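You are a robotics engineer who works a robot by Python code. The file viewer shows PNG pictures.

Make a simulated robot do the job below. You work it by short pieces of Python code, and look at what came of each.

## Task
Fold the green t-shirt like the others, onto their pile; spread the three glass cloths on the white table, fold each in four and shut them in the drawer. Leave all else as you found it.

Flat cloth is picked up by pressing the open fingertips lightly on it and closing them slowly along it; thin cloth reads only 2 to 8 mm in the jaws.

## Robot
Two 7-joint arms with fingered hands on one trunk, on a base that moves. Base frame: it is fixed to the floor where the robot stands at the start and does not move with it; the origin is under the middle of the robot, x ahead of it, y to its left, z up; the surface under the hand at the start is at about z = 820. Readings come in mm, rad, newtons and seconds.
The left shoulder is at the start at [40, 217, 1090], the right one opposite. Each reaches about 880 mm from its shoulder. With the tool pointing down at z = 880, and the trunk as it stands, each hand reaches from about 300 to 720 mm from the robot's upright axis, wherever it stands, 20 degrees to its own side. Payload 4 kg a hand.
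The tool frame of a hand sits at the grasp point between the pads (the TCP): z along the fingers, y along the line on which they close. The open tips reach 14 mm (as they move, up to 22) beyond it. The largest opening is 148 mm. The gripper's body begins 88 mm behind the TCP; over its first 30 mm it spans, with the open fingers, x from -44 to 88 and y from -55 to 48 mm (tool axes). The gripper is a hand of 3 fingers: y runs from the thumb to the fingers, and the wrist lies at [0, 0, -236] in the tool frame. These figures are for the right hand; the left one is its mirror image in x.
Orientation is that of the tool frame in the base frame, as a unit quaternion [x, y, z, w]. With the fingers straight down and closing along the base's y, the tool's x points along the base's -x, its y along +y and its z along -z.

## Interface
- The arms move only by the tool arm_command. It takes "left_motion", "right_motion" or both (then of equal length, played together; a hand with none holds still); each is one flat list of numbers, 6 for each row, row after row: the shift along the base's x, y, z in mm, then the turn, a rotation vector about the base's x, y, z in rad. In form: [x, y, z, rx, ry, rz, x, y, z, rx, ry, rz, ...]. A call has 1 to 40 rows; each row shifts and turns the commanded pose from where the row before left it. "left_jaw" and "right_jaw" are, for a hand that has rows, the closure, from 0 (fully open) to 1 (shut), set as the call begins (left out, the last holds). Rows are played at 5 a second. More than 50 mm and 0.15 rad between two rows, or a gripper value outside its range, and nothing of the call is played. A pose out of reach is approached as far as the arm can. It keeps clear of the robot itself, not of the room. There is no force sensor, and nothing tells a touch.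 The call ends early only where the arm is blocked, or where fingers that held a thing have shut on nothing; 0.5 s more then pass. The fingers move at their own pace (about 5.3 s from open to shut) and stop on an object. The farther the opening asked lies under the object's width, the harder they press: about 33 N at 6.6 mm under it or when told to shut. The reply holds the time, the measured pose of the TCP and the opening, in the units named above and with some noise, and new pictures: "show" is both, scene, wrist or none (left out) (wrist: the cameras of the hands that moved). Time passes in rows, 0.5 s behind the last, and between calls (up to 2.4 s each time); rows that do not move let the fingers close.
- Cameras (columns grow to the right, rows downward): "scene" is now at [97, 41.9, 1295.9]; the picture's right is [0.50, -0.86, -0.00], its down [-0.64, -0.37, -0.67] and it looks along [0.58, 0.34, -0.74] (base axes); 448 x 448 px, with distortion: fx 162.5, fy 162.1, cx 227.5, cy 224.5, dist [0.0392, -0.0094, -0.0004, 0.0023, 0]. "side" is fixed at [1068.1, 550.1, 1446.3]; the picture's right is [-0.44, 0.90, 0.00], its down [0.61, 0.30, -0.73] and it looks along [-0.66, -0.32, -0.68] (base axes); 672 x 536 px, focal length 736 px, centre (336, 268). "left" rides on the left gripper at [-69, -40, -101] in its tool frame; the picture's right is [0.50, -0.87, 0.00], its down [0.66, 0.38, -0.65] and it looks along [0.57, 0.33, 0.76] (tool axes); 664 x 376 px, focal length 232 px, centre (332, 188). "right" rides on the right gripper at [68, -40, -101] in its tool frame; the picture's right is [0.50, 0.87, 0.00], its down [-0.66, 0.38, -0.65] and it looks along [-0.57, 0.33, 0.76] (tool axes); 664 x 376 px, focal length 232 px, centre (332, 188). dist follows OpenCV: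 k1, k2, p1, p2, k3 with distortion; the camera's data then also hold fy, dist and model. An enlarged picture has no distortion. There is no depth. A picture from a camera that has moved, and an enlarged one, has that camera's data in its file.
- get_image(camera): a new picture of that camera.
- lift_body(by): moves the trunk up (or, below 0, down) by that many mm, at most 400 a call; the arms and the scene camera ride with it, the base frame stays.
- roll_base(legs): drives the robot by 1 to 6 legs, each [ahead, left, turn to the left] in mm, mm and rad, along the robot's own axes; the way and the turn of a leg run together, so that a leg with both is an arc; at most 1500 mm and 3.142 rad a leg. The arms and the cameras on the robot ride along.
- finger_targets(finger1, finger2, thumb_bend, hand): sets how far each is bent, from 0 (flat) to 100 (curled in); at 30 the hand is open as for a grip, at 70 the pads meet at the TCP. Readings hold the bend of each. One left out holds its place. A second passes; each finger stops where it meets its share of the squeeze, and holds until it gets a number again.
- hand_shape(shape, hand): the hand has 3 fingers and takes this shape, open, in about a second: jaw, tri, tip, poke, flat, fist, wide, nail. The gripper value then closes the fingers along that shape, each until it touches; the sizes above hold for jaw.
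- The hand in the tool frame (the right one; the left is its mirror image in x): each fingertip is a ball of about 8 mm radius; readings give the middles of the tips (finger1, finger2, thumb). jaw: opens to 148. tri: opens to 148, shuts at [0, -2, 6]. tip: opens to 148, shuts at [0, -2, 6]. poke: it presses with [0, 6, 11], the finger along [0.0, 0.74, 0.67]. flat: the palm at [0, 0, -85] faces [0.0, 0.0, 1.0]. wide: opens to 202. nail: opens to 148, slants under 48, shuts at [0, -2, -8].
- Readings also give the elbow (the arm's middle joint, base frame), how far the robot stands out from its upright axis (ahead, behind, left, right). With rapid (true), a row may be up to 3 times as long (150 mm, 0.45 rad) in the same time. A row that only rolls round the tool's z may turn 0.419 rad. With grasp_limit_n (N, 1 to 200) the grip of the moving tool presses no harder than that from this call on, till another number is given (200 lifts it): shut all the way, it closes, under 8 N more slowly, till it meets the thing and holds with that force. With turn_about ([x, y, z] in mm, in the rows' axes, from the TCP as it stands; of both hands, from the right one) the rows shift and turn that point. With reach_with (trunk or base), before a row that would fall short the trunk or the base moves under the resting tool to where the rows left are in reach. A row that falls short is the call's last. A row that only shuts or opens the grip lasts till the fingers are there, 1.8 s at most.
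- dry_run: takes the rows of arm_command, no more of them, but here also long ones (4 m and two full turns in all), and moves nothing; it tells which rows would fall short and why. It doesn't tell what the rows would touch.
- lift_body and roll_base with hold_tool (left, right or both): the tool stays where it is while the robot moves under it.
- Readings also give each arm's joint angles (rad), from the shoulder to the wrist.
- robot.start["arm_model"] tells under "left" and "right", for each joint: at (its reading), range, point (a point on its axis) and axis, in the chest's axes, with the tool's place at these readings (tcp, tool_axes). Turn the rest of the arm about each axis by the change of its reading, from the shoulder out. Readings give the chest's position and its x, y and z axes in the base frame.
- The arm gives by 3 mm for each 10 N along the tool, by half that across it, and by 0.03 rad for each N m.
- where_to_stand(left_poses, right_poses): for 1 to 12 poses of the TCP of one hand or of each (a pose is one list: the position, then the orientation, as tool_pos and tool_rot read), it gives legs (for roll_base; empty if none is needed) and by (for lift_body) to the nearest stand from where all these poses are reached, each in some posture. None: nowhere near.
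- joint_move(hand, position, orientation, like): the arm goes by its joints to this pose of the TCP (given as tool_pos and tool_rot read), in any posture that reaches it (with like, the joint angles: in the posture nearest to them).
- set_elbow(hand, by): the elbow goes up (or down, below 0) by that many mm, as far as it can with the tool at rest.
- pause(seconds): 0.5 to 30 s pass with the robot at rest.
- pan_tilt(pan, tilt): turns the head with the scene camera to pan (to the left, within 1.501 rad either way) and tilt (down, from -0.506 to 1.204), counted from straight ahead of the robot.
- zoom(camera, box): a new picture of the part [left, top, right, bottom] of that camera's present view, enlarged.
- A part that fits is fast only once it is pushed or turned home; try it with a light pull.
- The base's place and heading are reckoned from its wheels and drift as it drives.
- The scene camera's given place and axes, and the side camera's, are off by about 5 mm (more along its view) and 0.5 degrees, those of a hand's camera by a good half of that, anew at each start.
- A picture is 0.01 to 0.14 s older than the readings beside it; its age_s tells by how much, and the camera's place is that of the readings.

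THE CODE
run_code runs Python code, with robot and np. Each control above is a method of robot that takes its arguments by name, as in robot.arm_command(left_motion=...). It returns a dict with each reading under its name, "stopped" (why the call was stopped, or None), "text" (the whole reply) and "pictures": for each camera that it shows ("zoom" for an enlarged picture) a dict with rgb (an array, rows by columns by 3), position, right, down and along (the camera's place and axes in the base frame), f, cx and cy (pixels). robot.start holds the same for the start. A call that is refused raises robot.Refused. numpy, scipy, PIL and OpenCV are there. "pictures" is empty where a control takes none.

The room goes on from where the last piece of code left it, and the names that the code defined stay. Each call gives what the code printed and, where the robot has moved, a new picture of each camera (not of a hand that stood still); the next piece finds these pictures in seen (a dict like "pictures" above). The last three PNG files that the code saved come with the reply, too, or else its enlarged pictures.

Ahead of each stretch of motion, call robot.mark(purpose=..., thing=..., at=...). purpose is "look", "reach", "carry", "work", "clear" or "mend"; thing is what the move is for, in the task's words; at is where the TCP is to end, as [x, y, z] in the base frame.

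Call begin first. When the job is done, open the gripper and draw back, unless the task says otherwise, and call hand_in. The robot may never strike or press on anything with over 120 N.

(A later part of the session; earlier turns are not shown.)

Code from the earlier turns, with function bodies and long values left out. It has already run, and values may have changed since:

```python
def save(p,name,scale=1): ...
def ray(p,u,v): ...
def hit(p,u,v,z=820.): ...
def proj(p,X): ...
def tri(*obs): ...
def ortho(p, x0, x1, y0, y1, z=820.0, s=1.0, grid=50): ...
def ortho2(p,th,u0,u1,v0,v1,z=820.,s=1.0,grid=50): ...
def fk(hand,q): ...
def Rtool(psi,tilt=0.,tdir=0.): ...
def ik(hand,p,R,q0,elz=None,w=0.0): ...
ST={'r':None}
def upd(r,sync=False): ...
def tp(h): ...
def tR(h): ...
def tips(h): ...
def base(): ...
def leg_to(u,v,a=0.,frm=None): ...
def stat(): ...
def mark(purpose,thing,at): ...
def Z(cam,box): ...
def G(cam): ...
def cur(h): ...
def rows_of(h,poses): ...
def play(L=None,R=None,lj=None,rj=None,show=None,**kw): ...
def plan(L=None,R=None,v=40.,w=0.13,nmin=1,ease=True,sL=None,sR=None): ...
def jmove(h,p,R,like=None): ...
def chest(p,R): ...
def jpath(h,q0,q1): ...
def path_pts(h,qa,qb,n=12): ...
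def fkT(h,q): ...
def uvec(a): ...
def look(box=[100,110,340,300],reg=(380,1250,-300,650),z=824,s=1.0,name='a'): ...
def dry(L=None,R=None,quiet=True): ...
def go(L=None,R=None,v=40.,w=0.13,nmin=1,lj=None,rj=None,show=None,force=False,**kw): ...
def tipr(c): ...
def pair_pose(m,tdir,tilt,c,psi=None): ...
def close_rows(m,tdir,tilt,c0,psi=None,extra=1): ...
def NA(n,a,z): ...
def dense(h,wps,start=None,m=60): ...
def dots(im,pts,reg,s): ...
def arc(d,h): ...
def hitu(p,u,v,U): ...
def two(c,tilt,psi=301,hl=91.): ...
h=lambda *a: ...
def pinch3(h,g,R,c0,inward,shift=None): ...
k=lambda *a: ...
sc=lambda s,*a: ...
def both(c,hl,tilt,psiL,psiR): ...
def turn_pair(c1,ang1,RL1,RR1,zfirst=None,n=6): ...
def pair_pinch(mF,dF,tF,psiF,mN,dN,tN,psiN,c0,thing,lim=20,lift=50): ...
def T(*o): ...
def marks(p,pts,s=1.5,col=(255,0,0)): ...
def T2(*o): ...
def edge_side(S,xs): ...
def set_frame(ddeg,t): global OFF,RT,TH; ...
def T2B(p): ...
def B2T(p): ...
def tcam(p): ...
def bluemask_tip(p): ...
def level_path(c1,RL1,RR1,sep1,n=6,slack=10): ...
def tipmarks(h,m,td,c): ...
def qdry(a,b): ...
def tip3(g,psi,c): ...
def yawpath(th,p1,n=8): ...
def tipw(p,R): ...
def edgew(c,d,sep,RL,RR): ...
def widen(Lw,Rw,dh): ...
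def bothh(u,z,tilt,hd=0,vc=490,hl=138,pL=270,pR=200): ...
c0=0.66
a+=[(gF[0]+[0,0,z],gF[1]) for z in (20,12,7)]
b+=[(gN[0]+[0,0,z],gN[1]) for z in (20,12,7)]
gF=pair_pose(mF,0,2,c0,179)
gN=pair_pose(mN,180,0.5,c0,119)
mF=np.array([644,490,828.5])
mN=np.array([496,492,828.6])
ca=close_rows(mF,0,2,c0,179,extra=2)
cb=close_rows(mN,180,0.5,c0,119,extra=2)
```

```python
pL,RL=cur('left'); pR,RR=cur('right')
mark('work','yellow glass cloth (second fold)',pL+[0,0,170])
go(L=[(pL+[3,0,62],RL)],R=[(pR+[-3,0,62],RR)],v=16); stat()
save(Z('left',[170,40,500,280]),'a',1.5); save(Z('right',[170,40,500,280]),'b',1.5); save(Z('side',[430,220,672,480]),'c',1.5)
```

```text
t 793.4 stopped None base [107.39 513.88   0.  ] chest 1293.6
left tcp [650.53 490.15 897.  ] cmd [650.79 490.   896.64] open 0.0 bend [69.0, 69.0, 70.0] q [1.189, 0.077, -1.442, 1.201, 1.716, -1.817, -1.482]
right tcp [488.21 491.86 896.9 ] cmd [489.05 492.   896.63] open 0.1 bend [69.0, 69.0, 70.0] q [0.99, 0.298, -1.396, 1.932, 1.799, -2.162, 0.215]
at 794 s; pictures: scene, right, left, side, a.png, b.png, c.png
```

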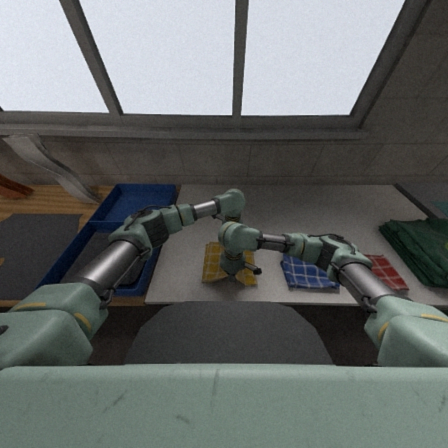

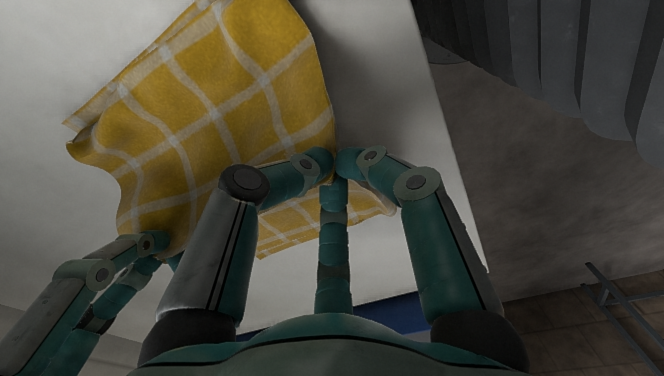

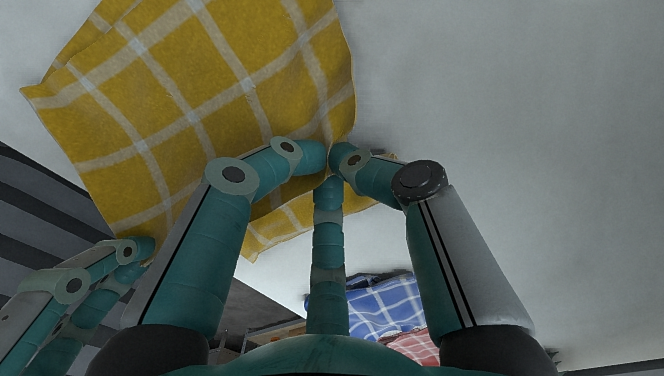

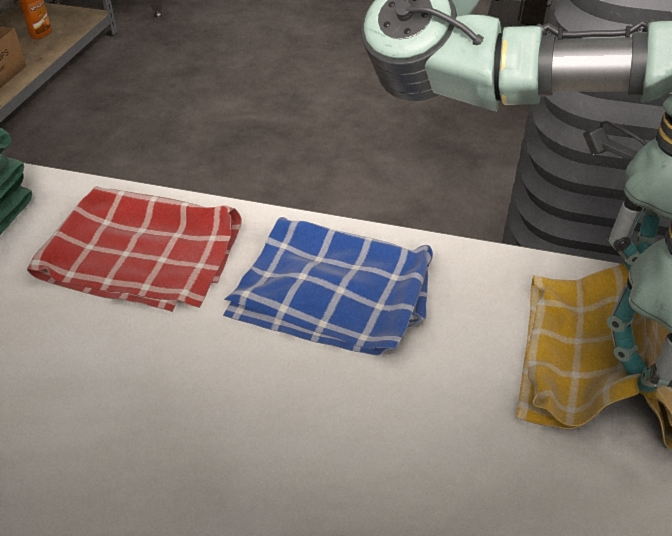

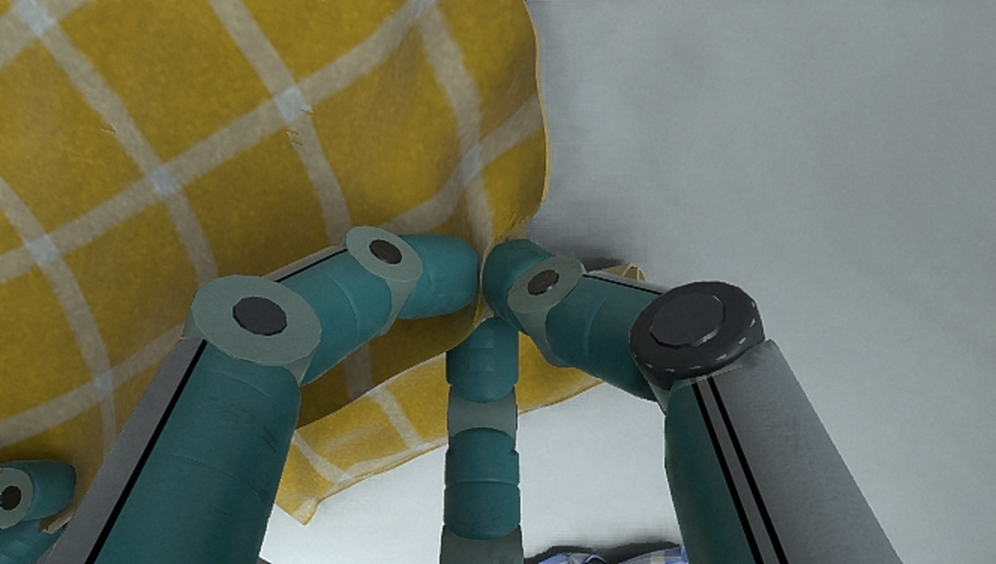

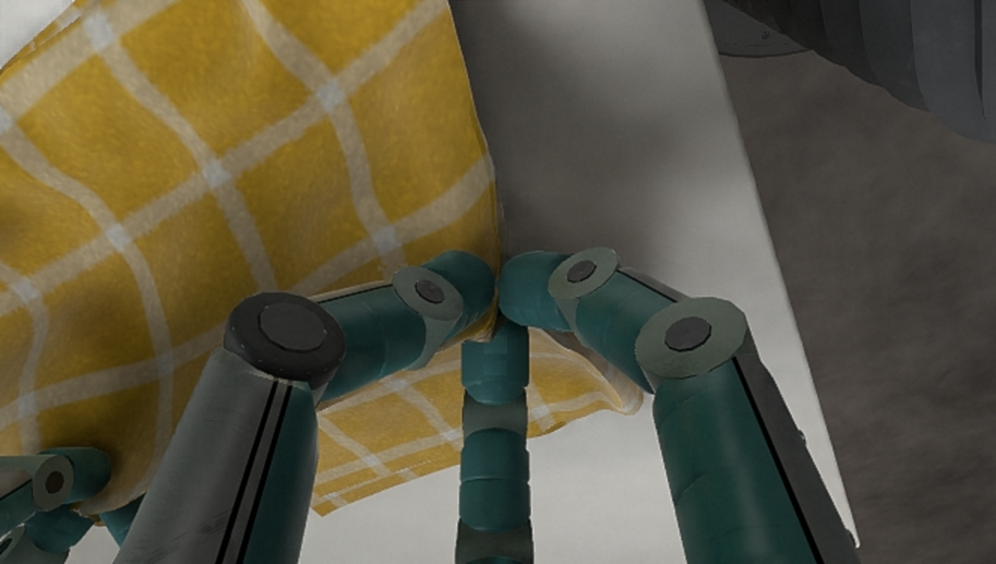

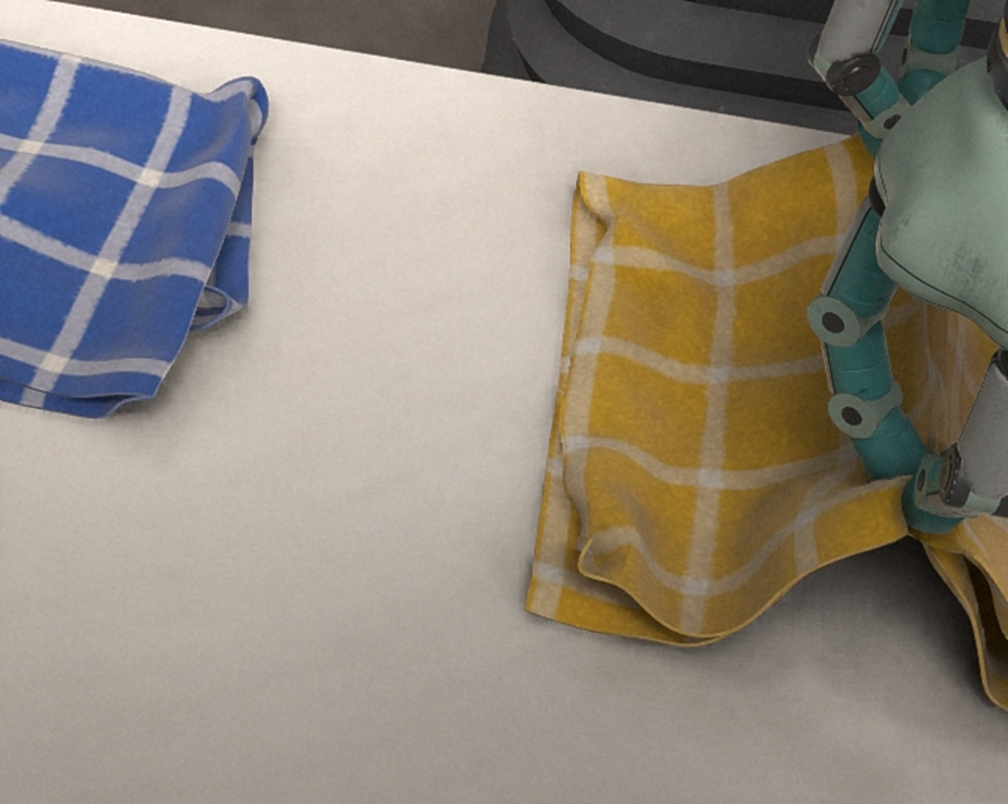

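```python
Lw,Rw,hl=turn_pair([735,430,1015],90,Rtool(262,38,350),Rtool(205,38,10),zfirst=990)
Lw2,Rw2=widen(Lw,Rw,5); print(hl)
a,b=plan(L=Lw2,R=Rw2,v=28,w=0.1)
if dry(a,b):
    play(a,b); stat()
    uv,_=proj(G('scene'),np.array([745,430,940.]))
    hs=Z('scene',[uv[0]-45,uv[1]-45,uv[0]+45,uv[1]+45]); save(hs,'a',2)
    save(Z('side',[380,230,672,536]),'b',1.5)
```

```text
80.87401009578181
t 798.3 stopped None base [107.39 513.88   0.  ] chest 1293.0
left tcp [ 735.39  514.84 1015.9 ] cmd [ 735.    515.87 1015.  ] open 0.0 bend [69.0, 69.0, 70.0] q [1.211, 0.278, -1.337, 1.646, 1.152, -1.712, 0.115]
right tcp [ 733.96  344.66 1014.9 ] cmd [ 735.    344.13 1015.  ] open 0.1 bend [70.0, 69.0, 70.0] q [0.878, 0.538, -0.815, 1.819, 1.161, -1.794, -2.169]
at 799 s; pictures: scene, right, left, side, a.png, b.png
```

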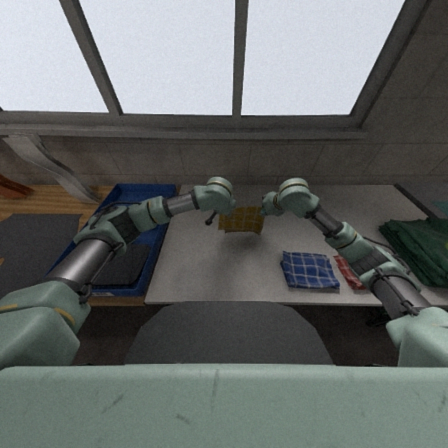

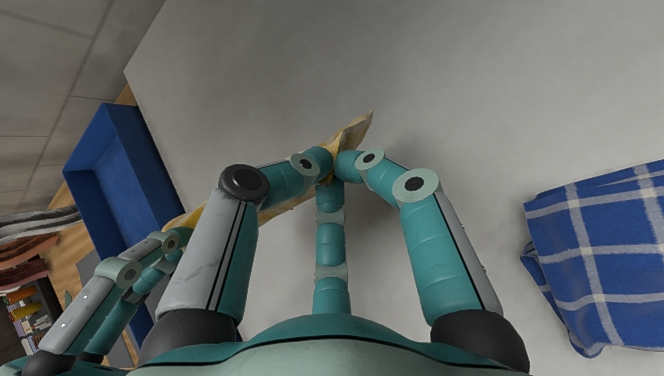

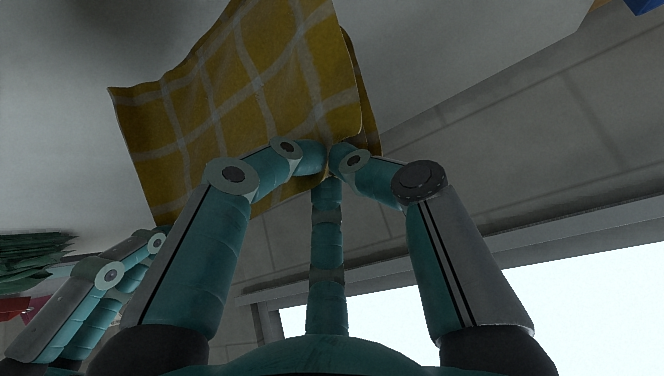

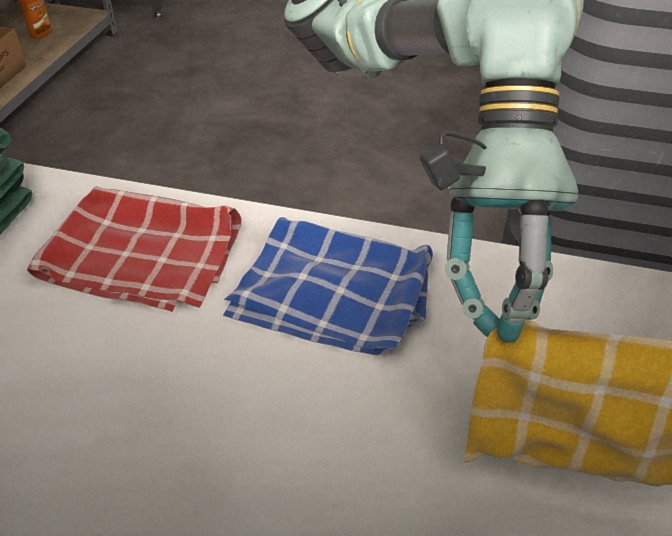

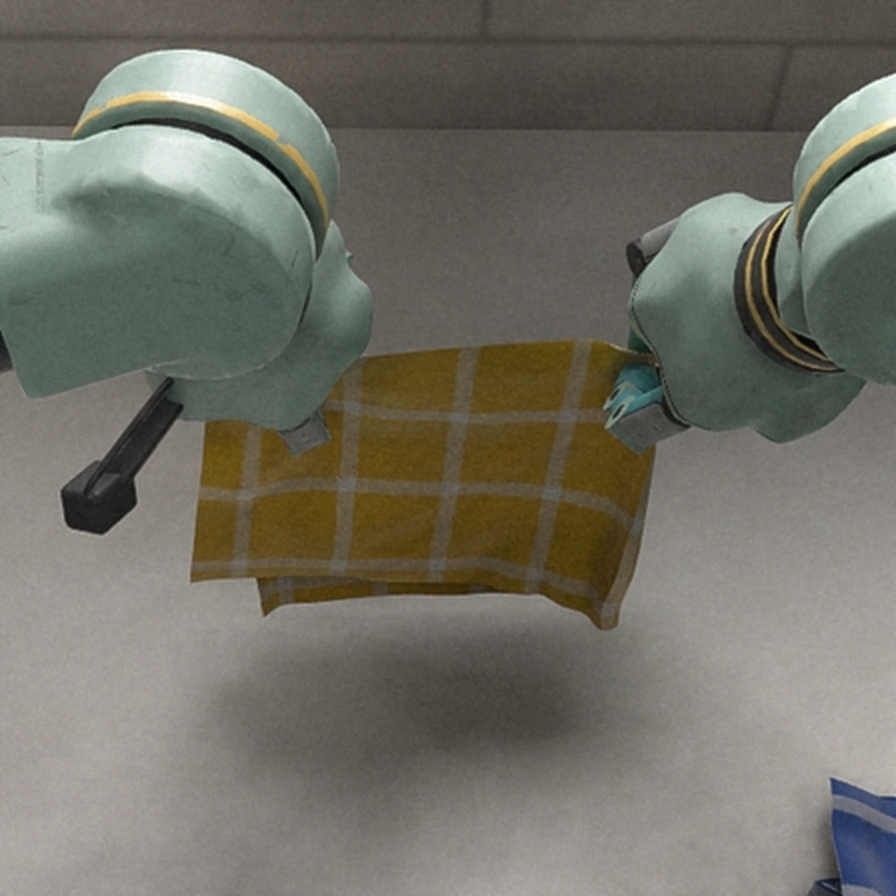

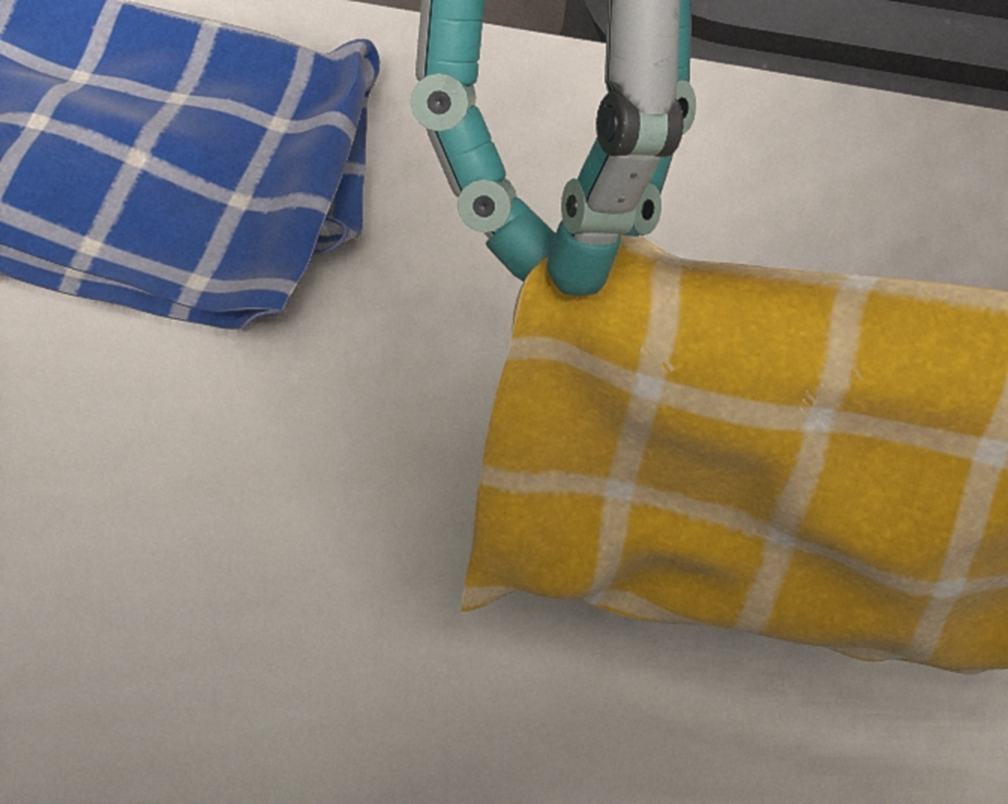

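```python
kw=dict(vc=430,hl=85.5,pR=205)
W=[bothh(735,965,40,10,pL=262,**kw),bothh(675,945,42,10,pL=260,**kw),bothh(610,900,42,10,pL=260,**kw),bothh(562,866,38,10,pL=260,**kw),bothh(530,851,22,8,pL=264,**kw),bothh(497,845,17,6,pL=268,**kw)]
a,b=plan(L=[w[0] for w in W],R=[w[1] for w in W],v=22,w=0.1)
if dry(a,b):
    mark('work','yellow glass cloth (second fold)',a[-1][0])
    play(a,b); stat()
    save(Z('side',[400,200,672,480]),'b',1.5)
    uv,_=proj(G('scene'),np.array([570,430,830.]))
    hs=Z('scene',[uv[0]-45,uv[1]-45,uv[0]+45,uv[1]+45]); save(ortho(hs,420,700,280,600,z=827,s=2.8),'c')
```

```text
t 803.8 stopped None base [107.39 513.88   0.  ] chest 1293.5
left tcp [496.3  514.93 852.3 ] cmd [495.26 515.68 850.74] open 0.0 bend [69.0, 69.0, 70.0] q [0.803, 0.281, -1.445, 1.998, 1.281, -2.136, 0.686]
right tcp [494.52 345.01 851.8 ] cmd [495.26 344.32 850.74] open 0.1 bend [70.0, 69.0, 70.0] q [0.419, 0.63, -0.925, 2.21, 1.206, -2.103, -1.78]
at 804 s; pictures: scene, right, left, side, b.png, c.png
```

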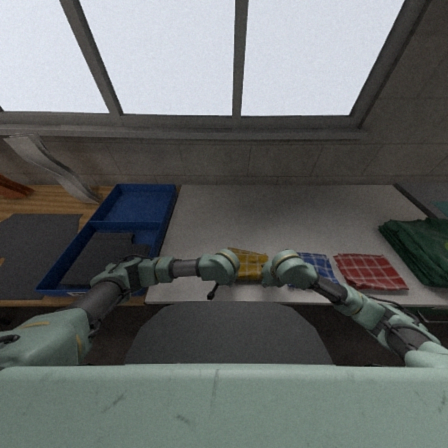

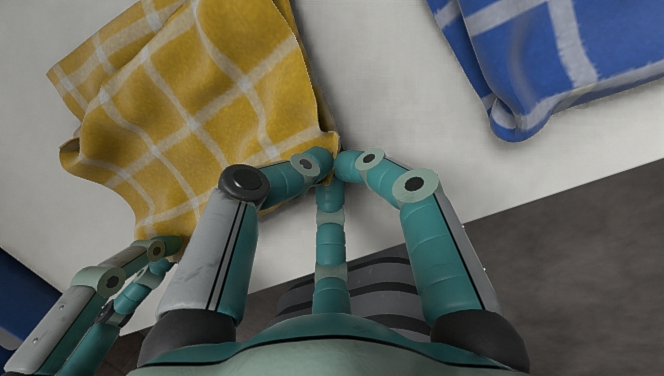

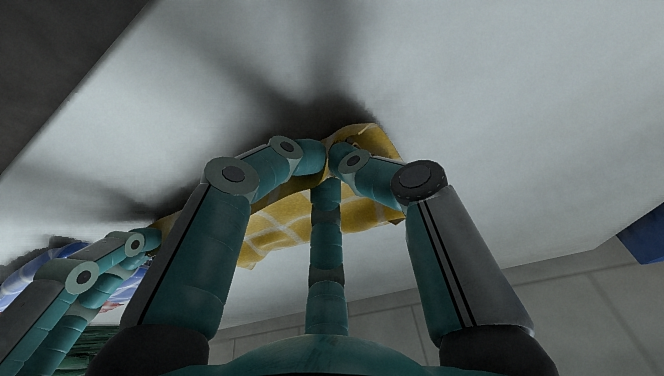

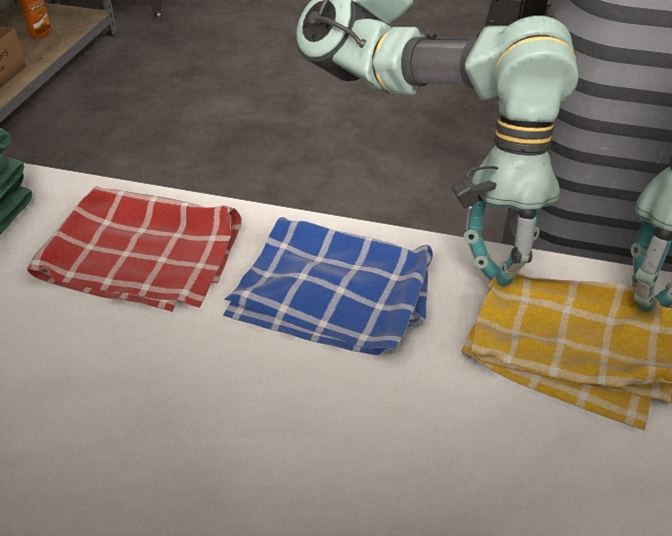

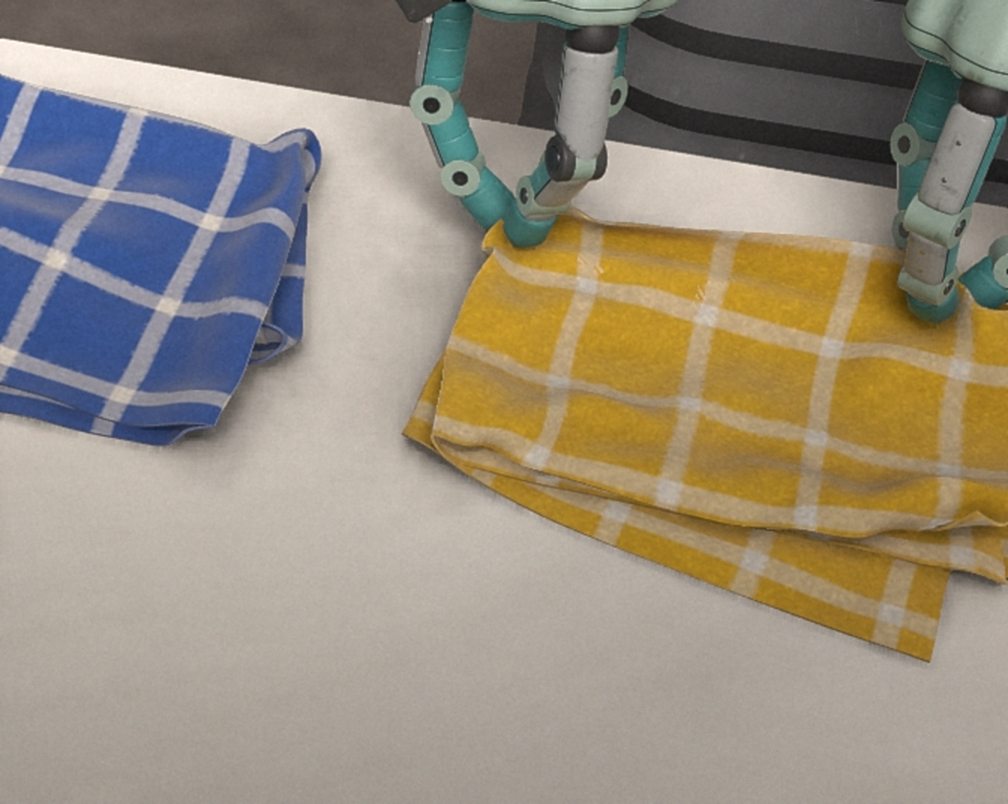

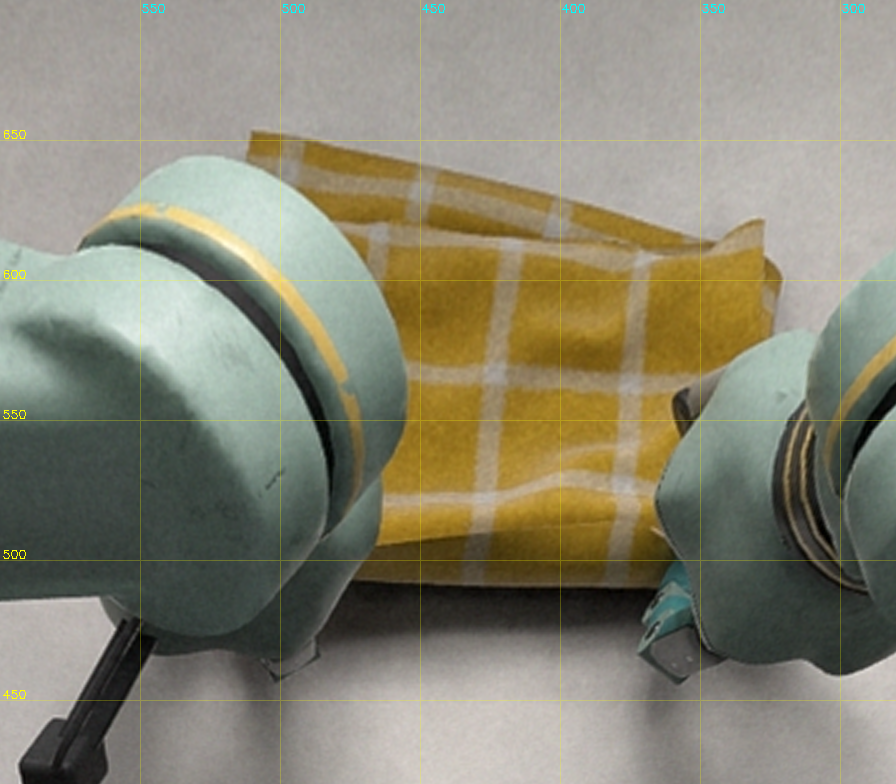

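```python
pL,RL=cur('left'); pR,RR=cur('right'); n=8
a2=[(pL+np.array([-10,8,0])*(i+1)/n,RL) for i in range(n)]; b2=[(pR+np.array([-10,-6,0])*(i+1)/n,RR) for i in range(n)]
a2+=[(pL+d,RL) for d in ([-18,16,3],[-24,24,14],[-24,30,42],[-14,40,85],[0,50,120])]
b2+=[(pR+d,RR) for d in ([-18,-9,4],[-24,-11,16],[-22,-14,44],[-10,-25,85],[5,-40,120])]
if dry(a2,b2):
    mark('clear','yellow glass cloth',a2[-1][0])
    play(a2,b2,lj=0.68,rj=0.68); stat()
    save(Z('side',[400,200,672,480]),'b',1.5)
    save(G('left'),'a',1.5)
    uv,_=proj(G('scene'),np.array([570,430,830.]))
    hs=Z('scene',[uv[0]-45,uv[1]-45,uv[0]+45,uv[1]+45]); save(ortho(hs,420,700,280,600,z=827,s=2.8),'c')
```

```text
t 810.7 stopped None base [107.29 513.9    0.  ] chest 1292.8
left tcp [496.07 566.5  971.3 ] cmd [495.26 565.68 970.74] open 48.3 bend [57.0, 57.0, 57.0] q [1.105, 0.408, -1.419, 2.293, 1.77, -2.334, 0.99]
right tcp [500.3  305.17 971.1 ] cmd [500.26 304.32 970.74] open 48.7 bend [57.0, 57.0, 57.0] q [0.737, 0.799, -0.918, 2.417, 1.756, -2.346, -1.456]
at 811 s; pictures: scene, right, left, side, b.png, a.png, c.png
```

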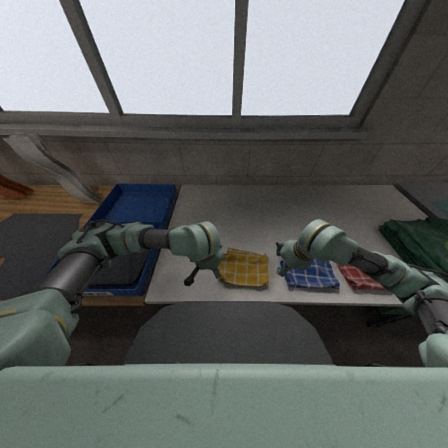

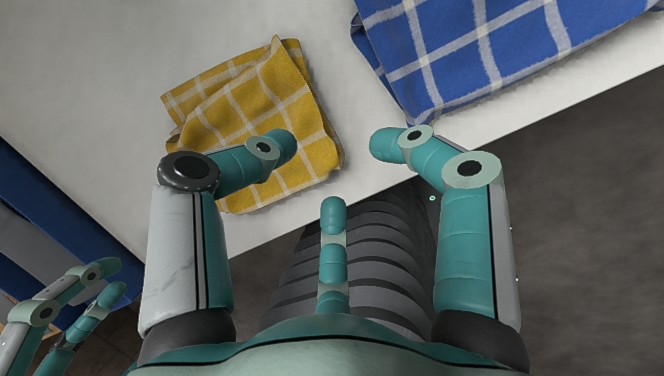

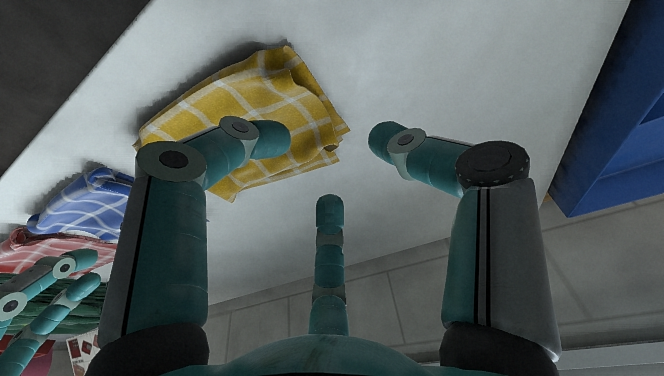

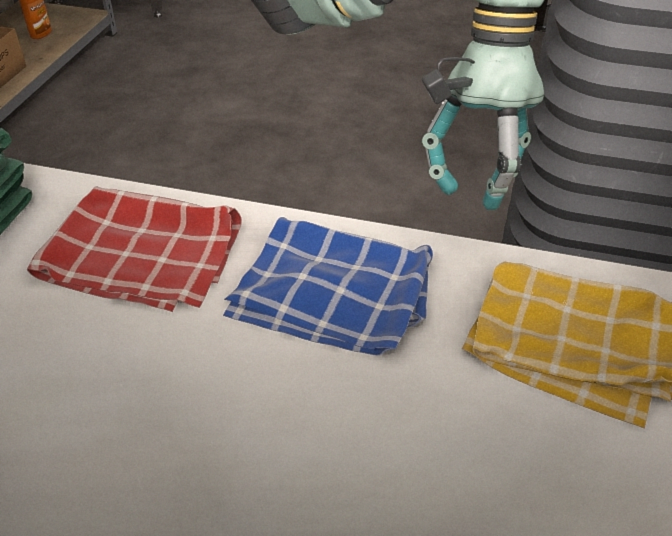

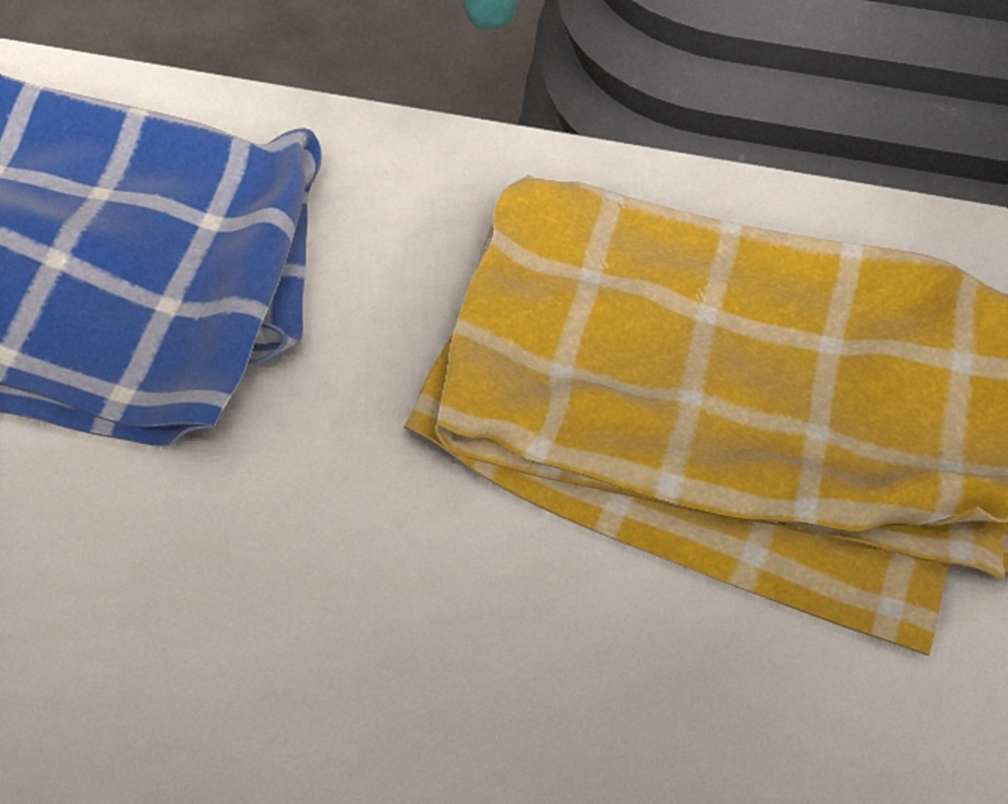

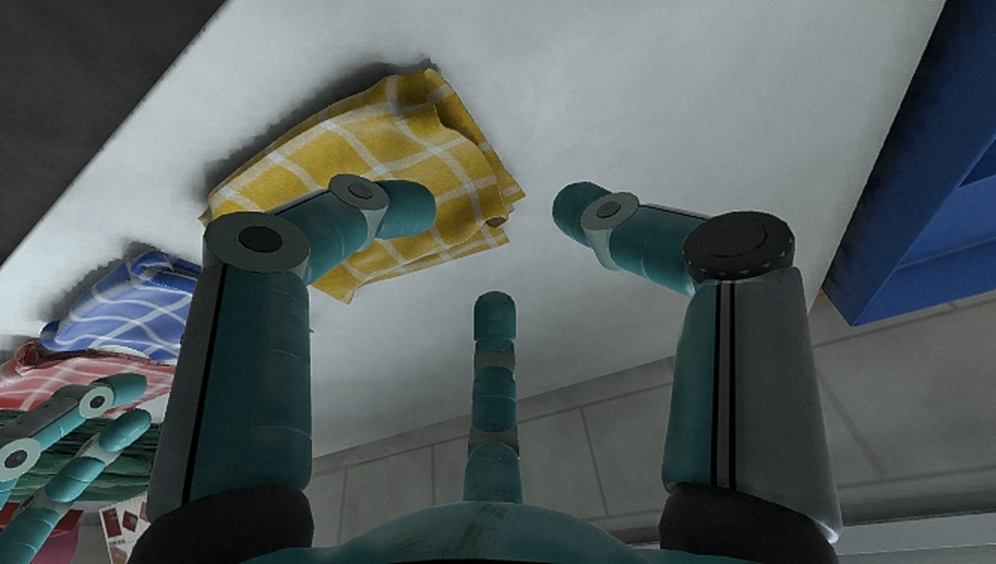

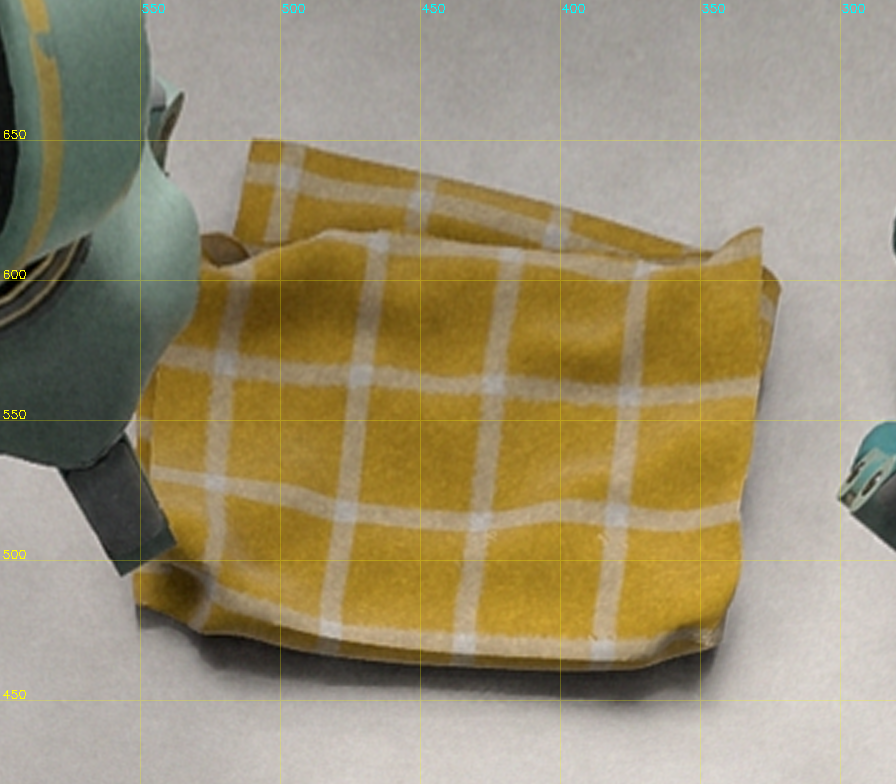

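```python
pl=G('left'); print('L2 corner',hit(pl,509/1.5,241/1.5,823),'L1 corner',hit(pl,525/1.5,195/1.5,823))
Rp=Rtool(270,27,270); loc=np.array(ST['r']['left_fingertips'][2]); print(loc)
def thumbat(p): return (np.array(p,float)-Rp@loc,Rp)
a,_=plan(L=[([590,545,935],Rtool(270,22,300)),thumbat([641,500,862])],v=30)
a+=[thumbat([641,500,z]) for z in (846,836,831,828.6)]
d=[thumbat(np.array([641,500,828.6])+np.array([-23,22,0])*s) for s in np.linspace(0,1,8)]
up=[thumbat([622,524,840]),thumbat([625,530,870])]
if dry(a+d+up,None):
    mark('mend','yellow glass cloth (inner corner)',a[-1][0])
    play(a,None); print(tips('left'))
    play(d,None); print(tips('left'))
    save(Z('side',[430,240,672,480]),'b',1.5); save(G('left'),'a',1.5)
```

```text
L2 corner [651.78 508.58 823.  ] L1 corner [607.55 549.47 823.  ]
[  0.9 -32.    6. ]
[[613.55 457.91 850.61]
 [668.75 457.8  850.63]
 [642.05 500.38 829.57]]
[[590.08 480.01 850.67]
 [645.28 480.03 850.77]
 [617.41 521.74 830.52]]
at 815 s; pictures: scene, left, side, b.png, a.png
```

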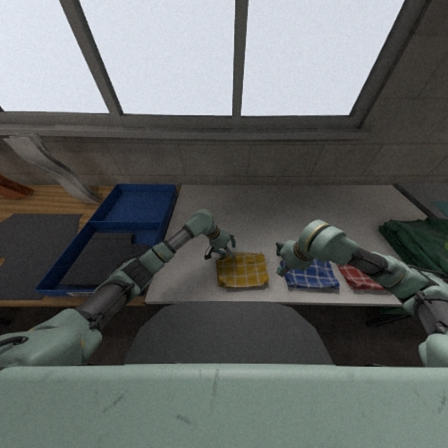

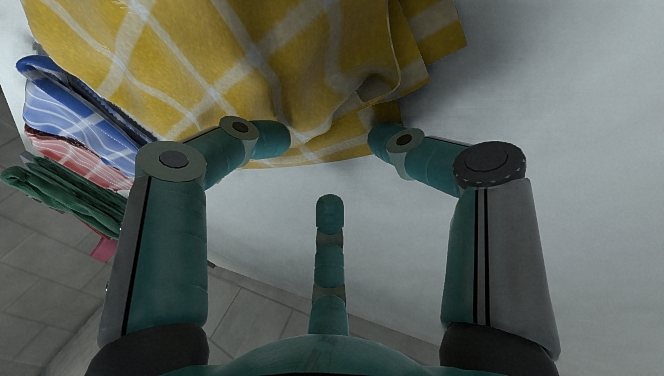

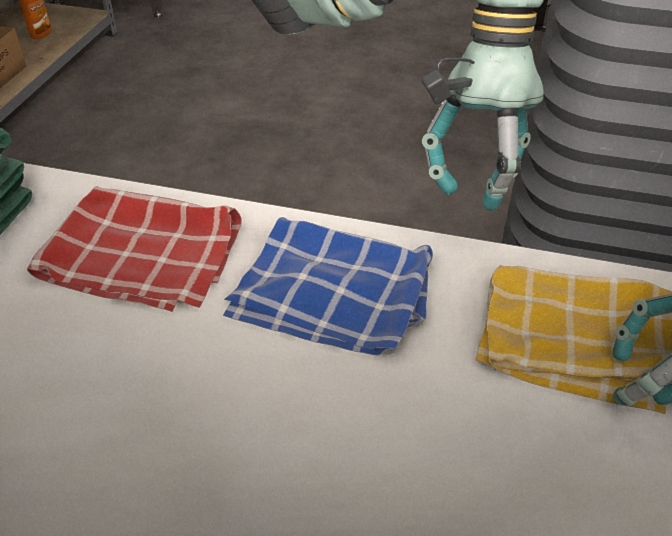

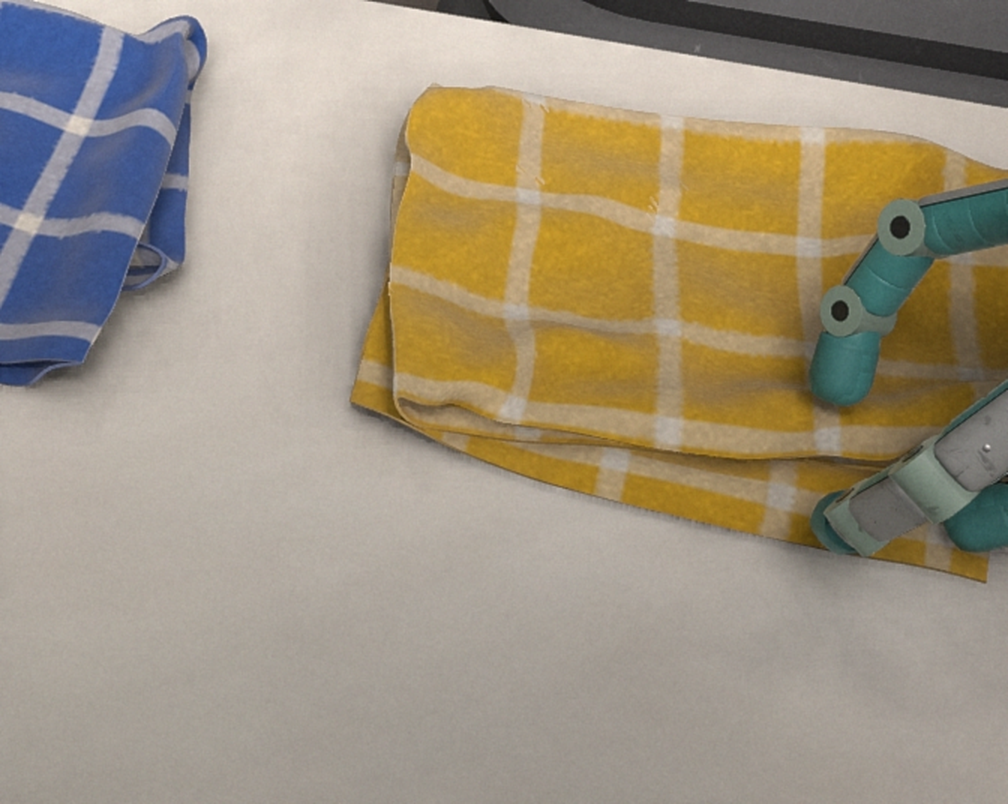

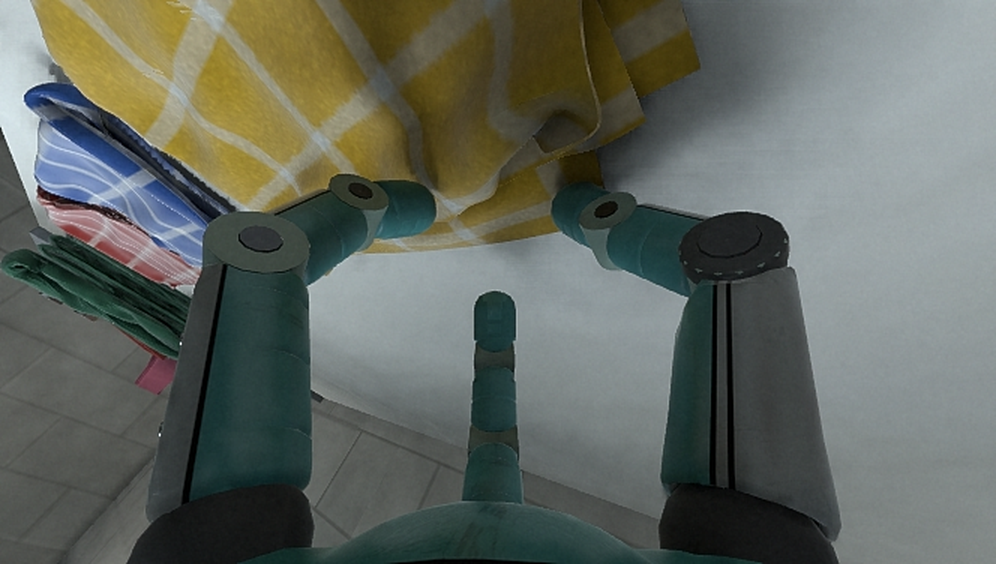

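```python
mark('clear','yellow glass cloth',[500,620,985])
a,_=plan(L=[thumbat([619,523,845]),([590,540,920],Rtool(268,18,290)),([500,640,985],Rtool(262,8,0))],v=30)
if dry(a,None): play(a,None)
stat()
uv,_=proj(G('scene'),np.array([570,430,830.]))
hs=Z('scene',[uv[0]-45,uv[1]-45,uv[0]+45,uv[1]+45]); save(ortho(hs,420,700,280,600,z=827,s=2.8),'c')
ps=G('side'); save(ortho(ps,-1500,400,-1700,500,z=0,s=0.42,grid=200),'a')
print({k:v for k,v in ST['r'].items() if 'stand' in k or 'out' in k})
print(ST['r']['text'][-900:])
```

```text
t 817.9 stopped None base [107.39 513.88   0.  ] chest 1294.3
left tcp [500.93 640.84 985.1 ] cmd [500. 640. 985.] open 48.4 bend [57.0, 57.0, 57.0] q [1.136, 0.611, -1.318, 2.267, 1.95, -2.246, 0.649]
right tcp [500.25 305.48 970.7 ] cmd [500.26 304.32 970.74] open 48.7 bend [57.0, 57.0, 57.0] q [0.728, 0.798, -0.915, 2.414, 1.747, -2.342, -1.463]
{"left joints allow a turn about the tool's z of": [3.84, -2.443], 'stands out': [450.0, 280.0, 470.0, 540.0]}
: jaw
left_bend: [57.0, 57.0, 57.0]
left_fingertips: [[-27.6, 15.4, 6.1], [27.6, 15.5, 6.1], [0.3, -31.6, 5.5]]
left_joint angles: [1.136, 0.611, -1.318, 2.267, 1.95, -2.246, 0.649]
left_elbow: [259.0, 983.0, 1169.0]
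right_tool_pos: [423.1, 393.7, 970.7]
right_tool_rot: [0.876, -0.458, 0.107, -0.1]
right_opening: 48.7
right_shape: jaw
right_bend: [57.0, 57.0, 57.0]
right_fingertips: [[27.7, 16.2, 6.7], [-26.7, 15.8, 6.0], [-0.2, -31.4, 5.8]]
right_joint angles: [0.728, 0.798, -0.915, 2.414, 1.747, -2.342, -1.463]
right_elbow: [310.0, 115.0, 1104.0]
left joints allow a turn about the tool's z of: [3.84, -2.443]
trunk travel left (down, up): [-464.0, 42.0]
robot x, y, heading: [0.8, 533.1, 0.171]
stands out: [450.0, 280.0, 470.0, 540.0]
chest position: [6.1, 531.4, 1294.3]
chest axes: [[0.9859, 0.1675, -0.0038], [-0.1675, 0.9859, 0.0003], [0.0038, 0.0003, 1.0]]
head pan, tilt: [0.0, 0.848]
at 818 s; pictures: scene, left, side, c.png, a.png
```

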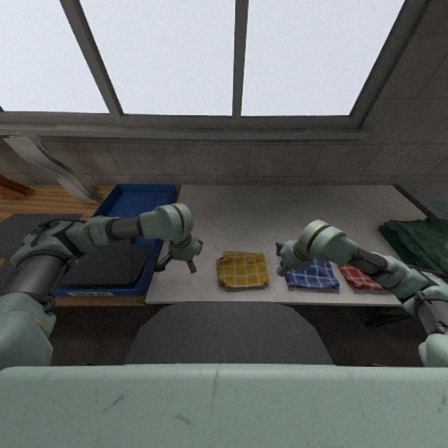

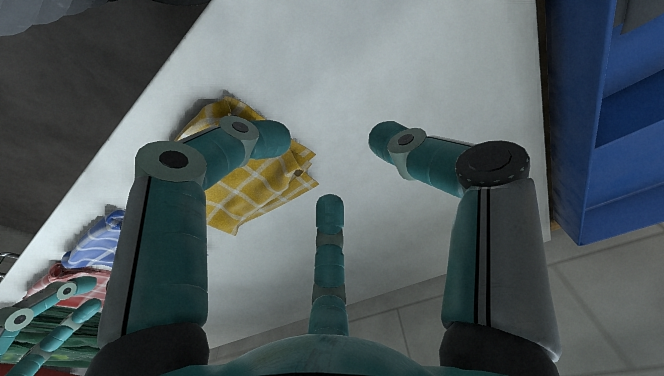

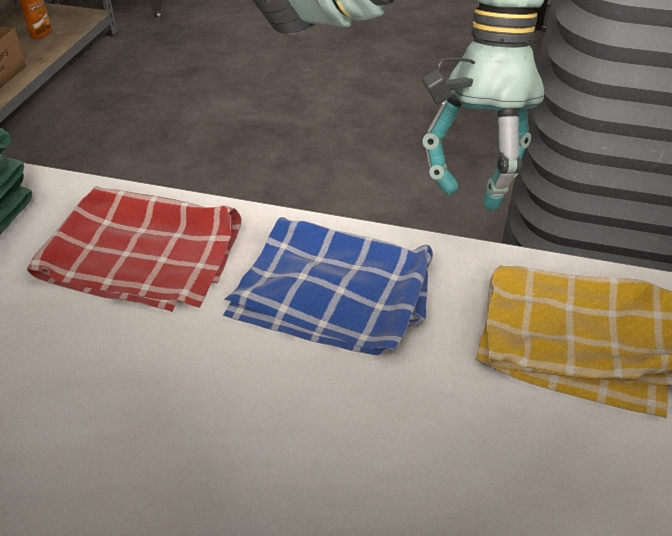

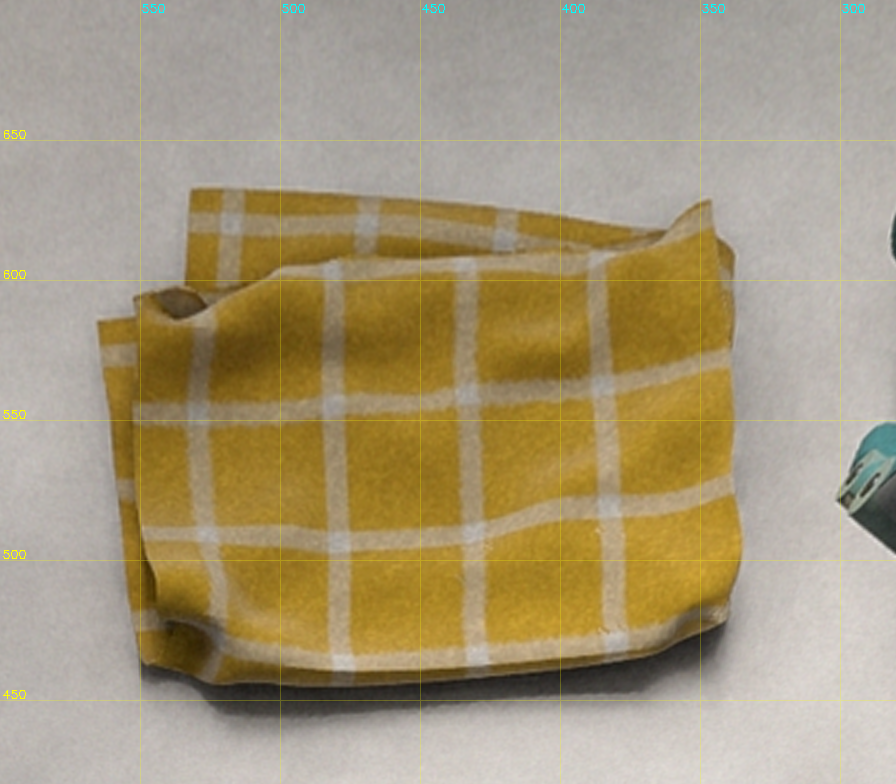

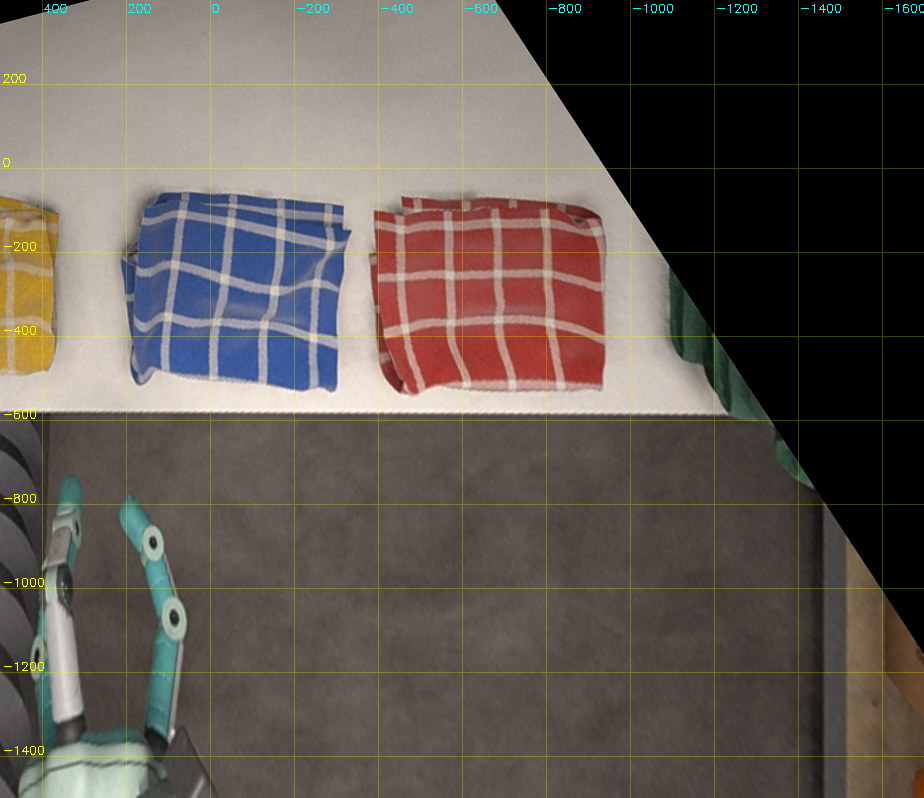

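```python
mark('reach','drawer',[163,-300,970])
r=upd(robot.roll_base(legs=[leg_to(-235,-100,0.0)]),True); stat()
uv,_=proj(G('scene'),np.array([390,-365,740.])); print(uv)
hd1=Z('scene',[uv[0]-50,uv[1]-50,uv[0]+50,uv[1]+50]); save(hd1,'a',2)
save(G('right'),'b',1.5)
```

```text
t 822.6 stopped None base [-239.77  -90.16   -0.01] chest 1294.3
left tcp [157.23  40.47 985.4 ] cmd [157.23  40.47 985.4 ] open 48.4 bend [57.0, 57.0, 57.0] q [1.138, 0.611, -1.319, 2.267, 1.953, -2.246, 0.651]
right tcp [ 155.14 -294.85  970.4 ] cmd [ 155.14 -294.85  970.4 ] open 48.7 bend [57.0, 57.0, 57.0] q [0.724, 0.799, -0.909, 2.414, 1.747, -2.337, -1.468]
[276.53 243.59]
at 823 s; pictures: scene, right, left, side, a.png, b.png
```

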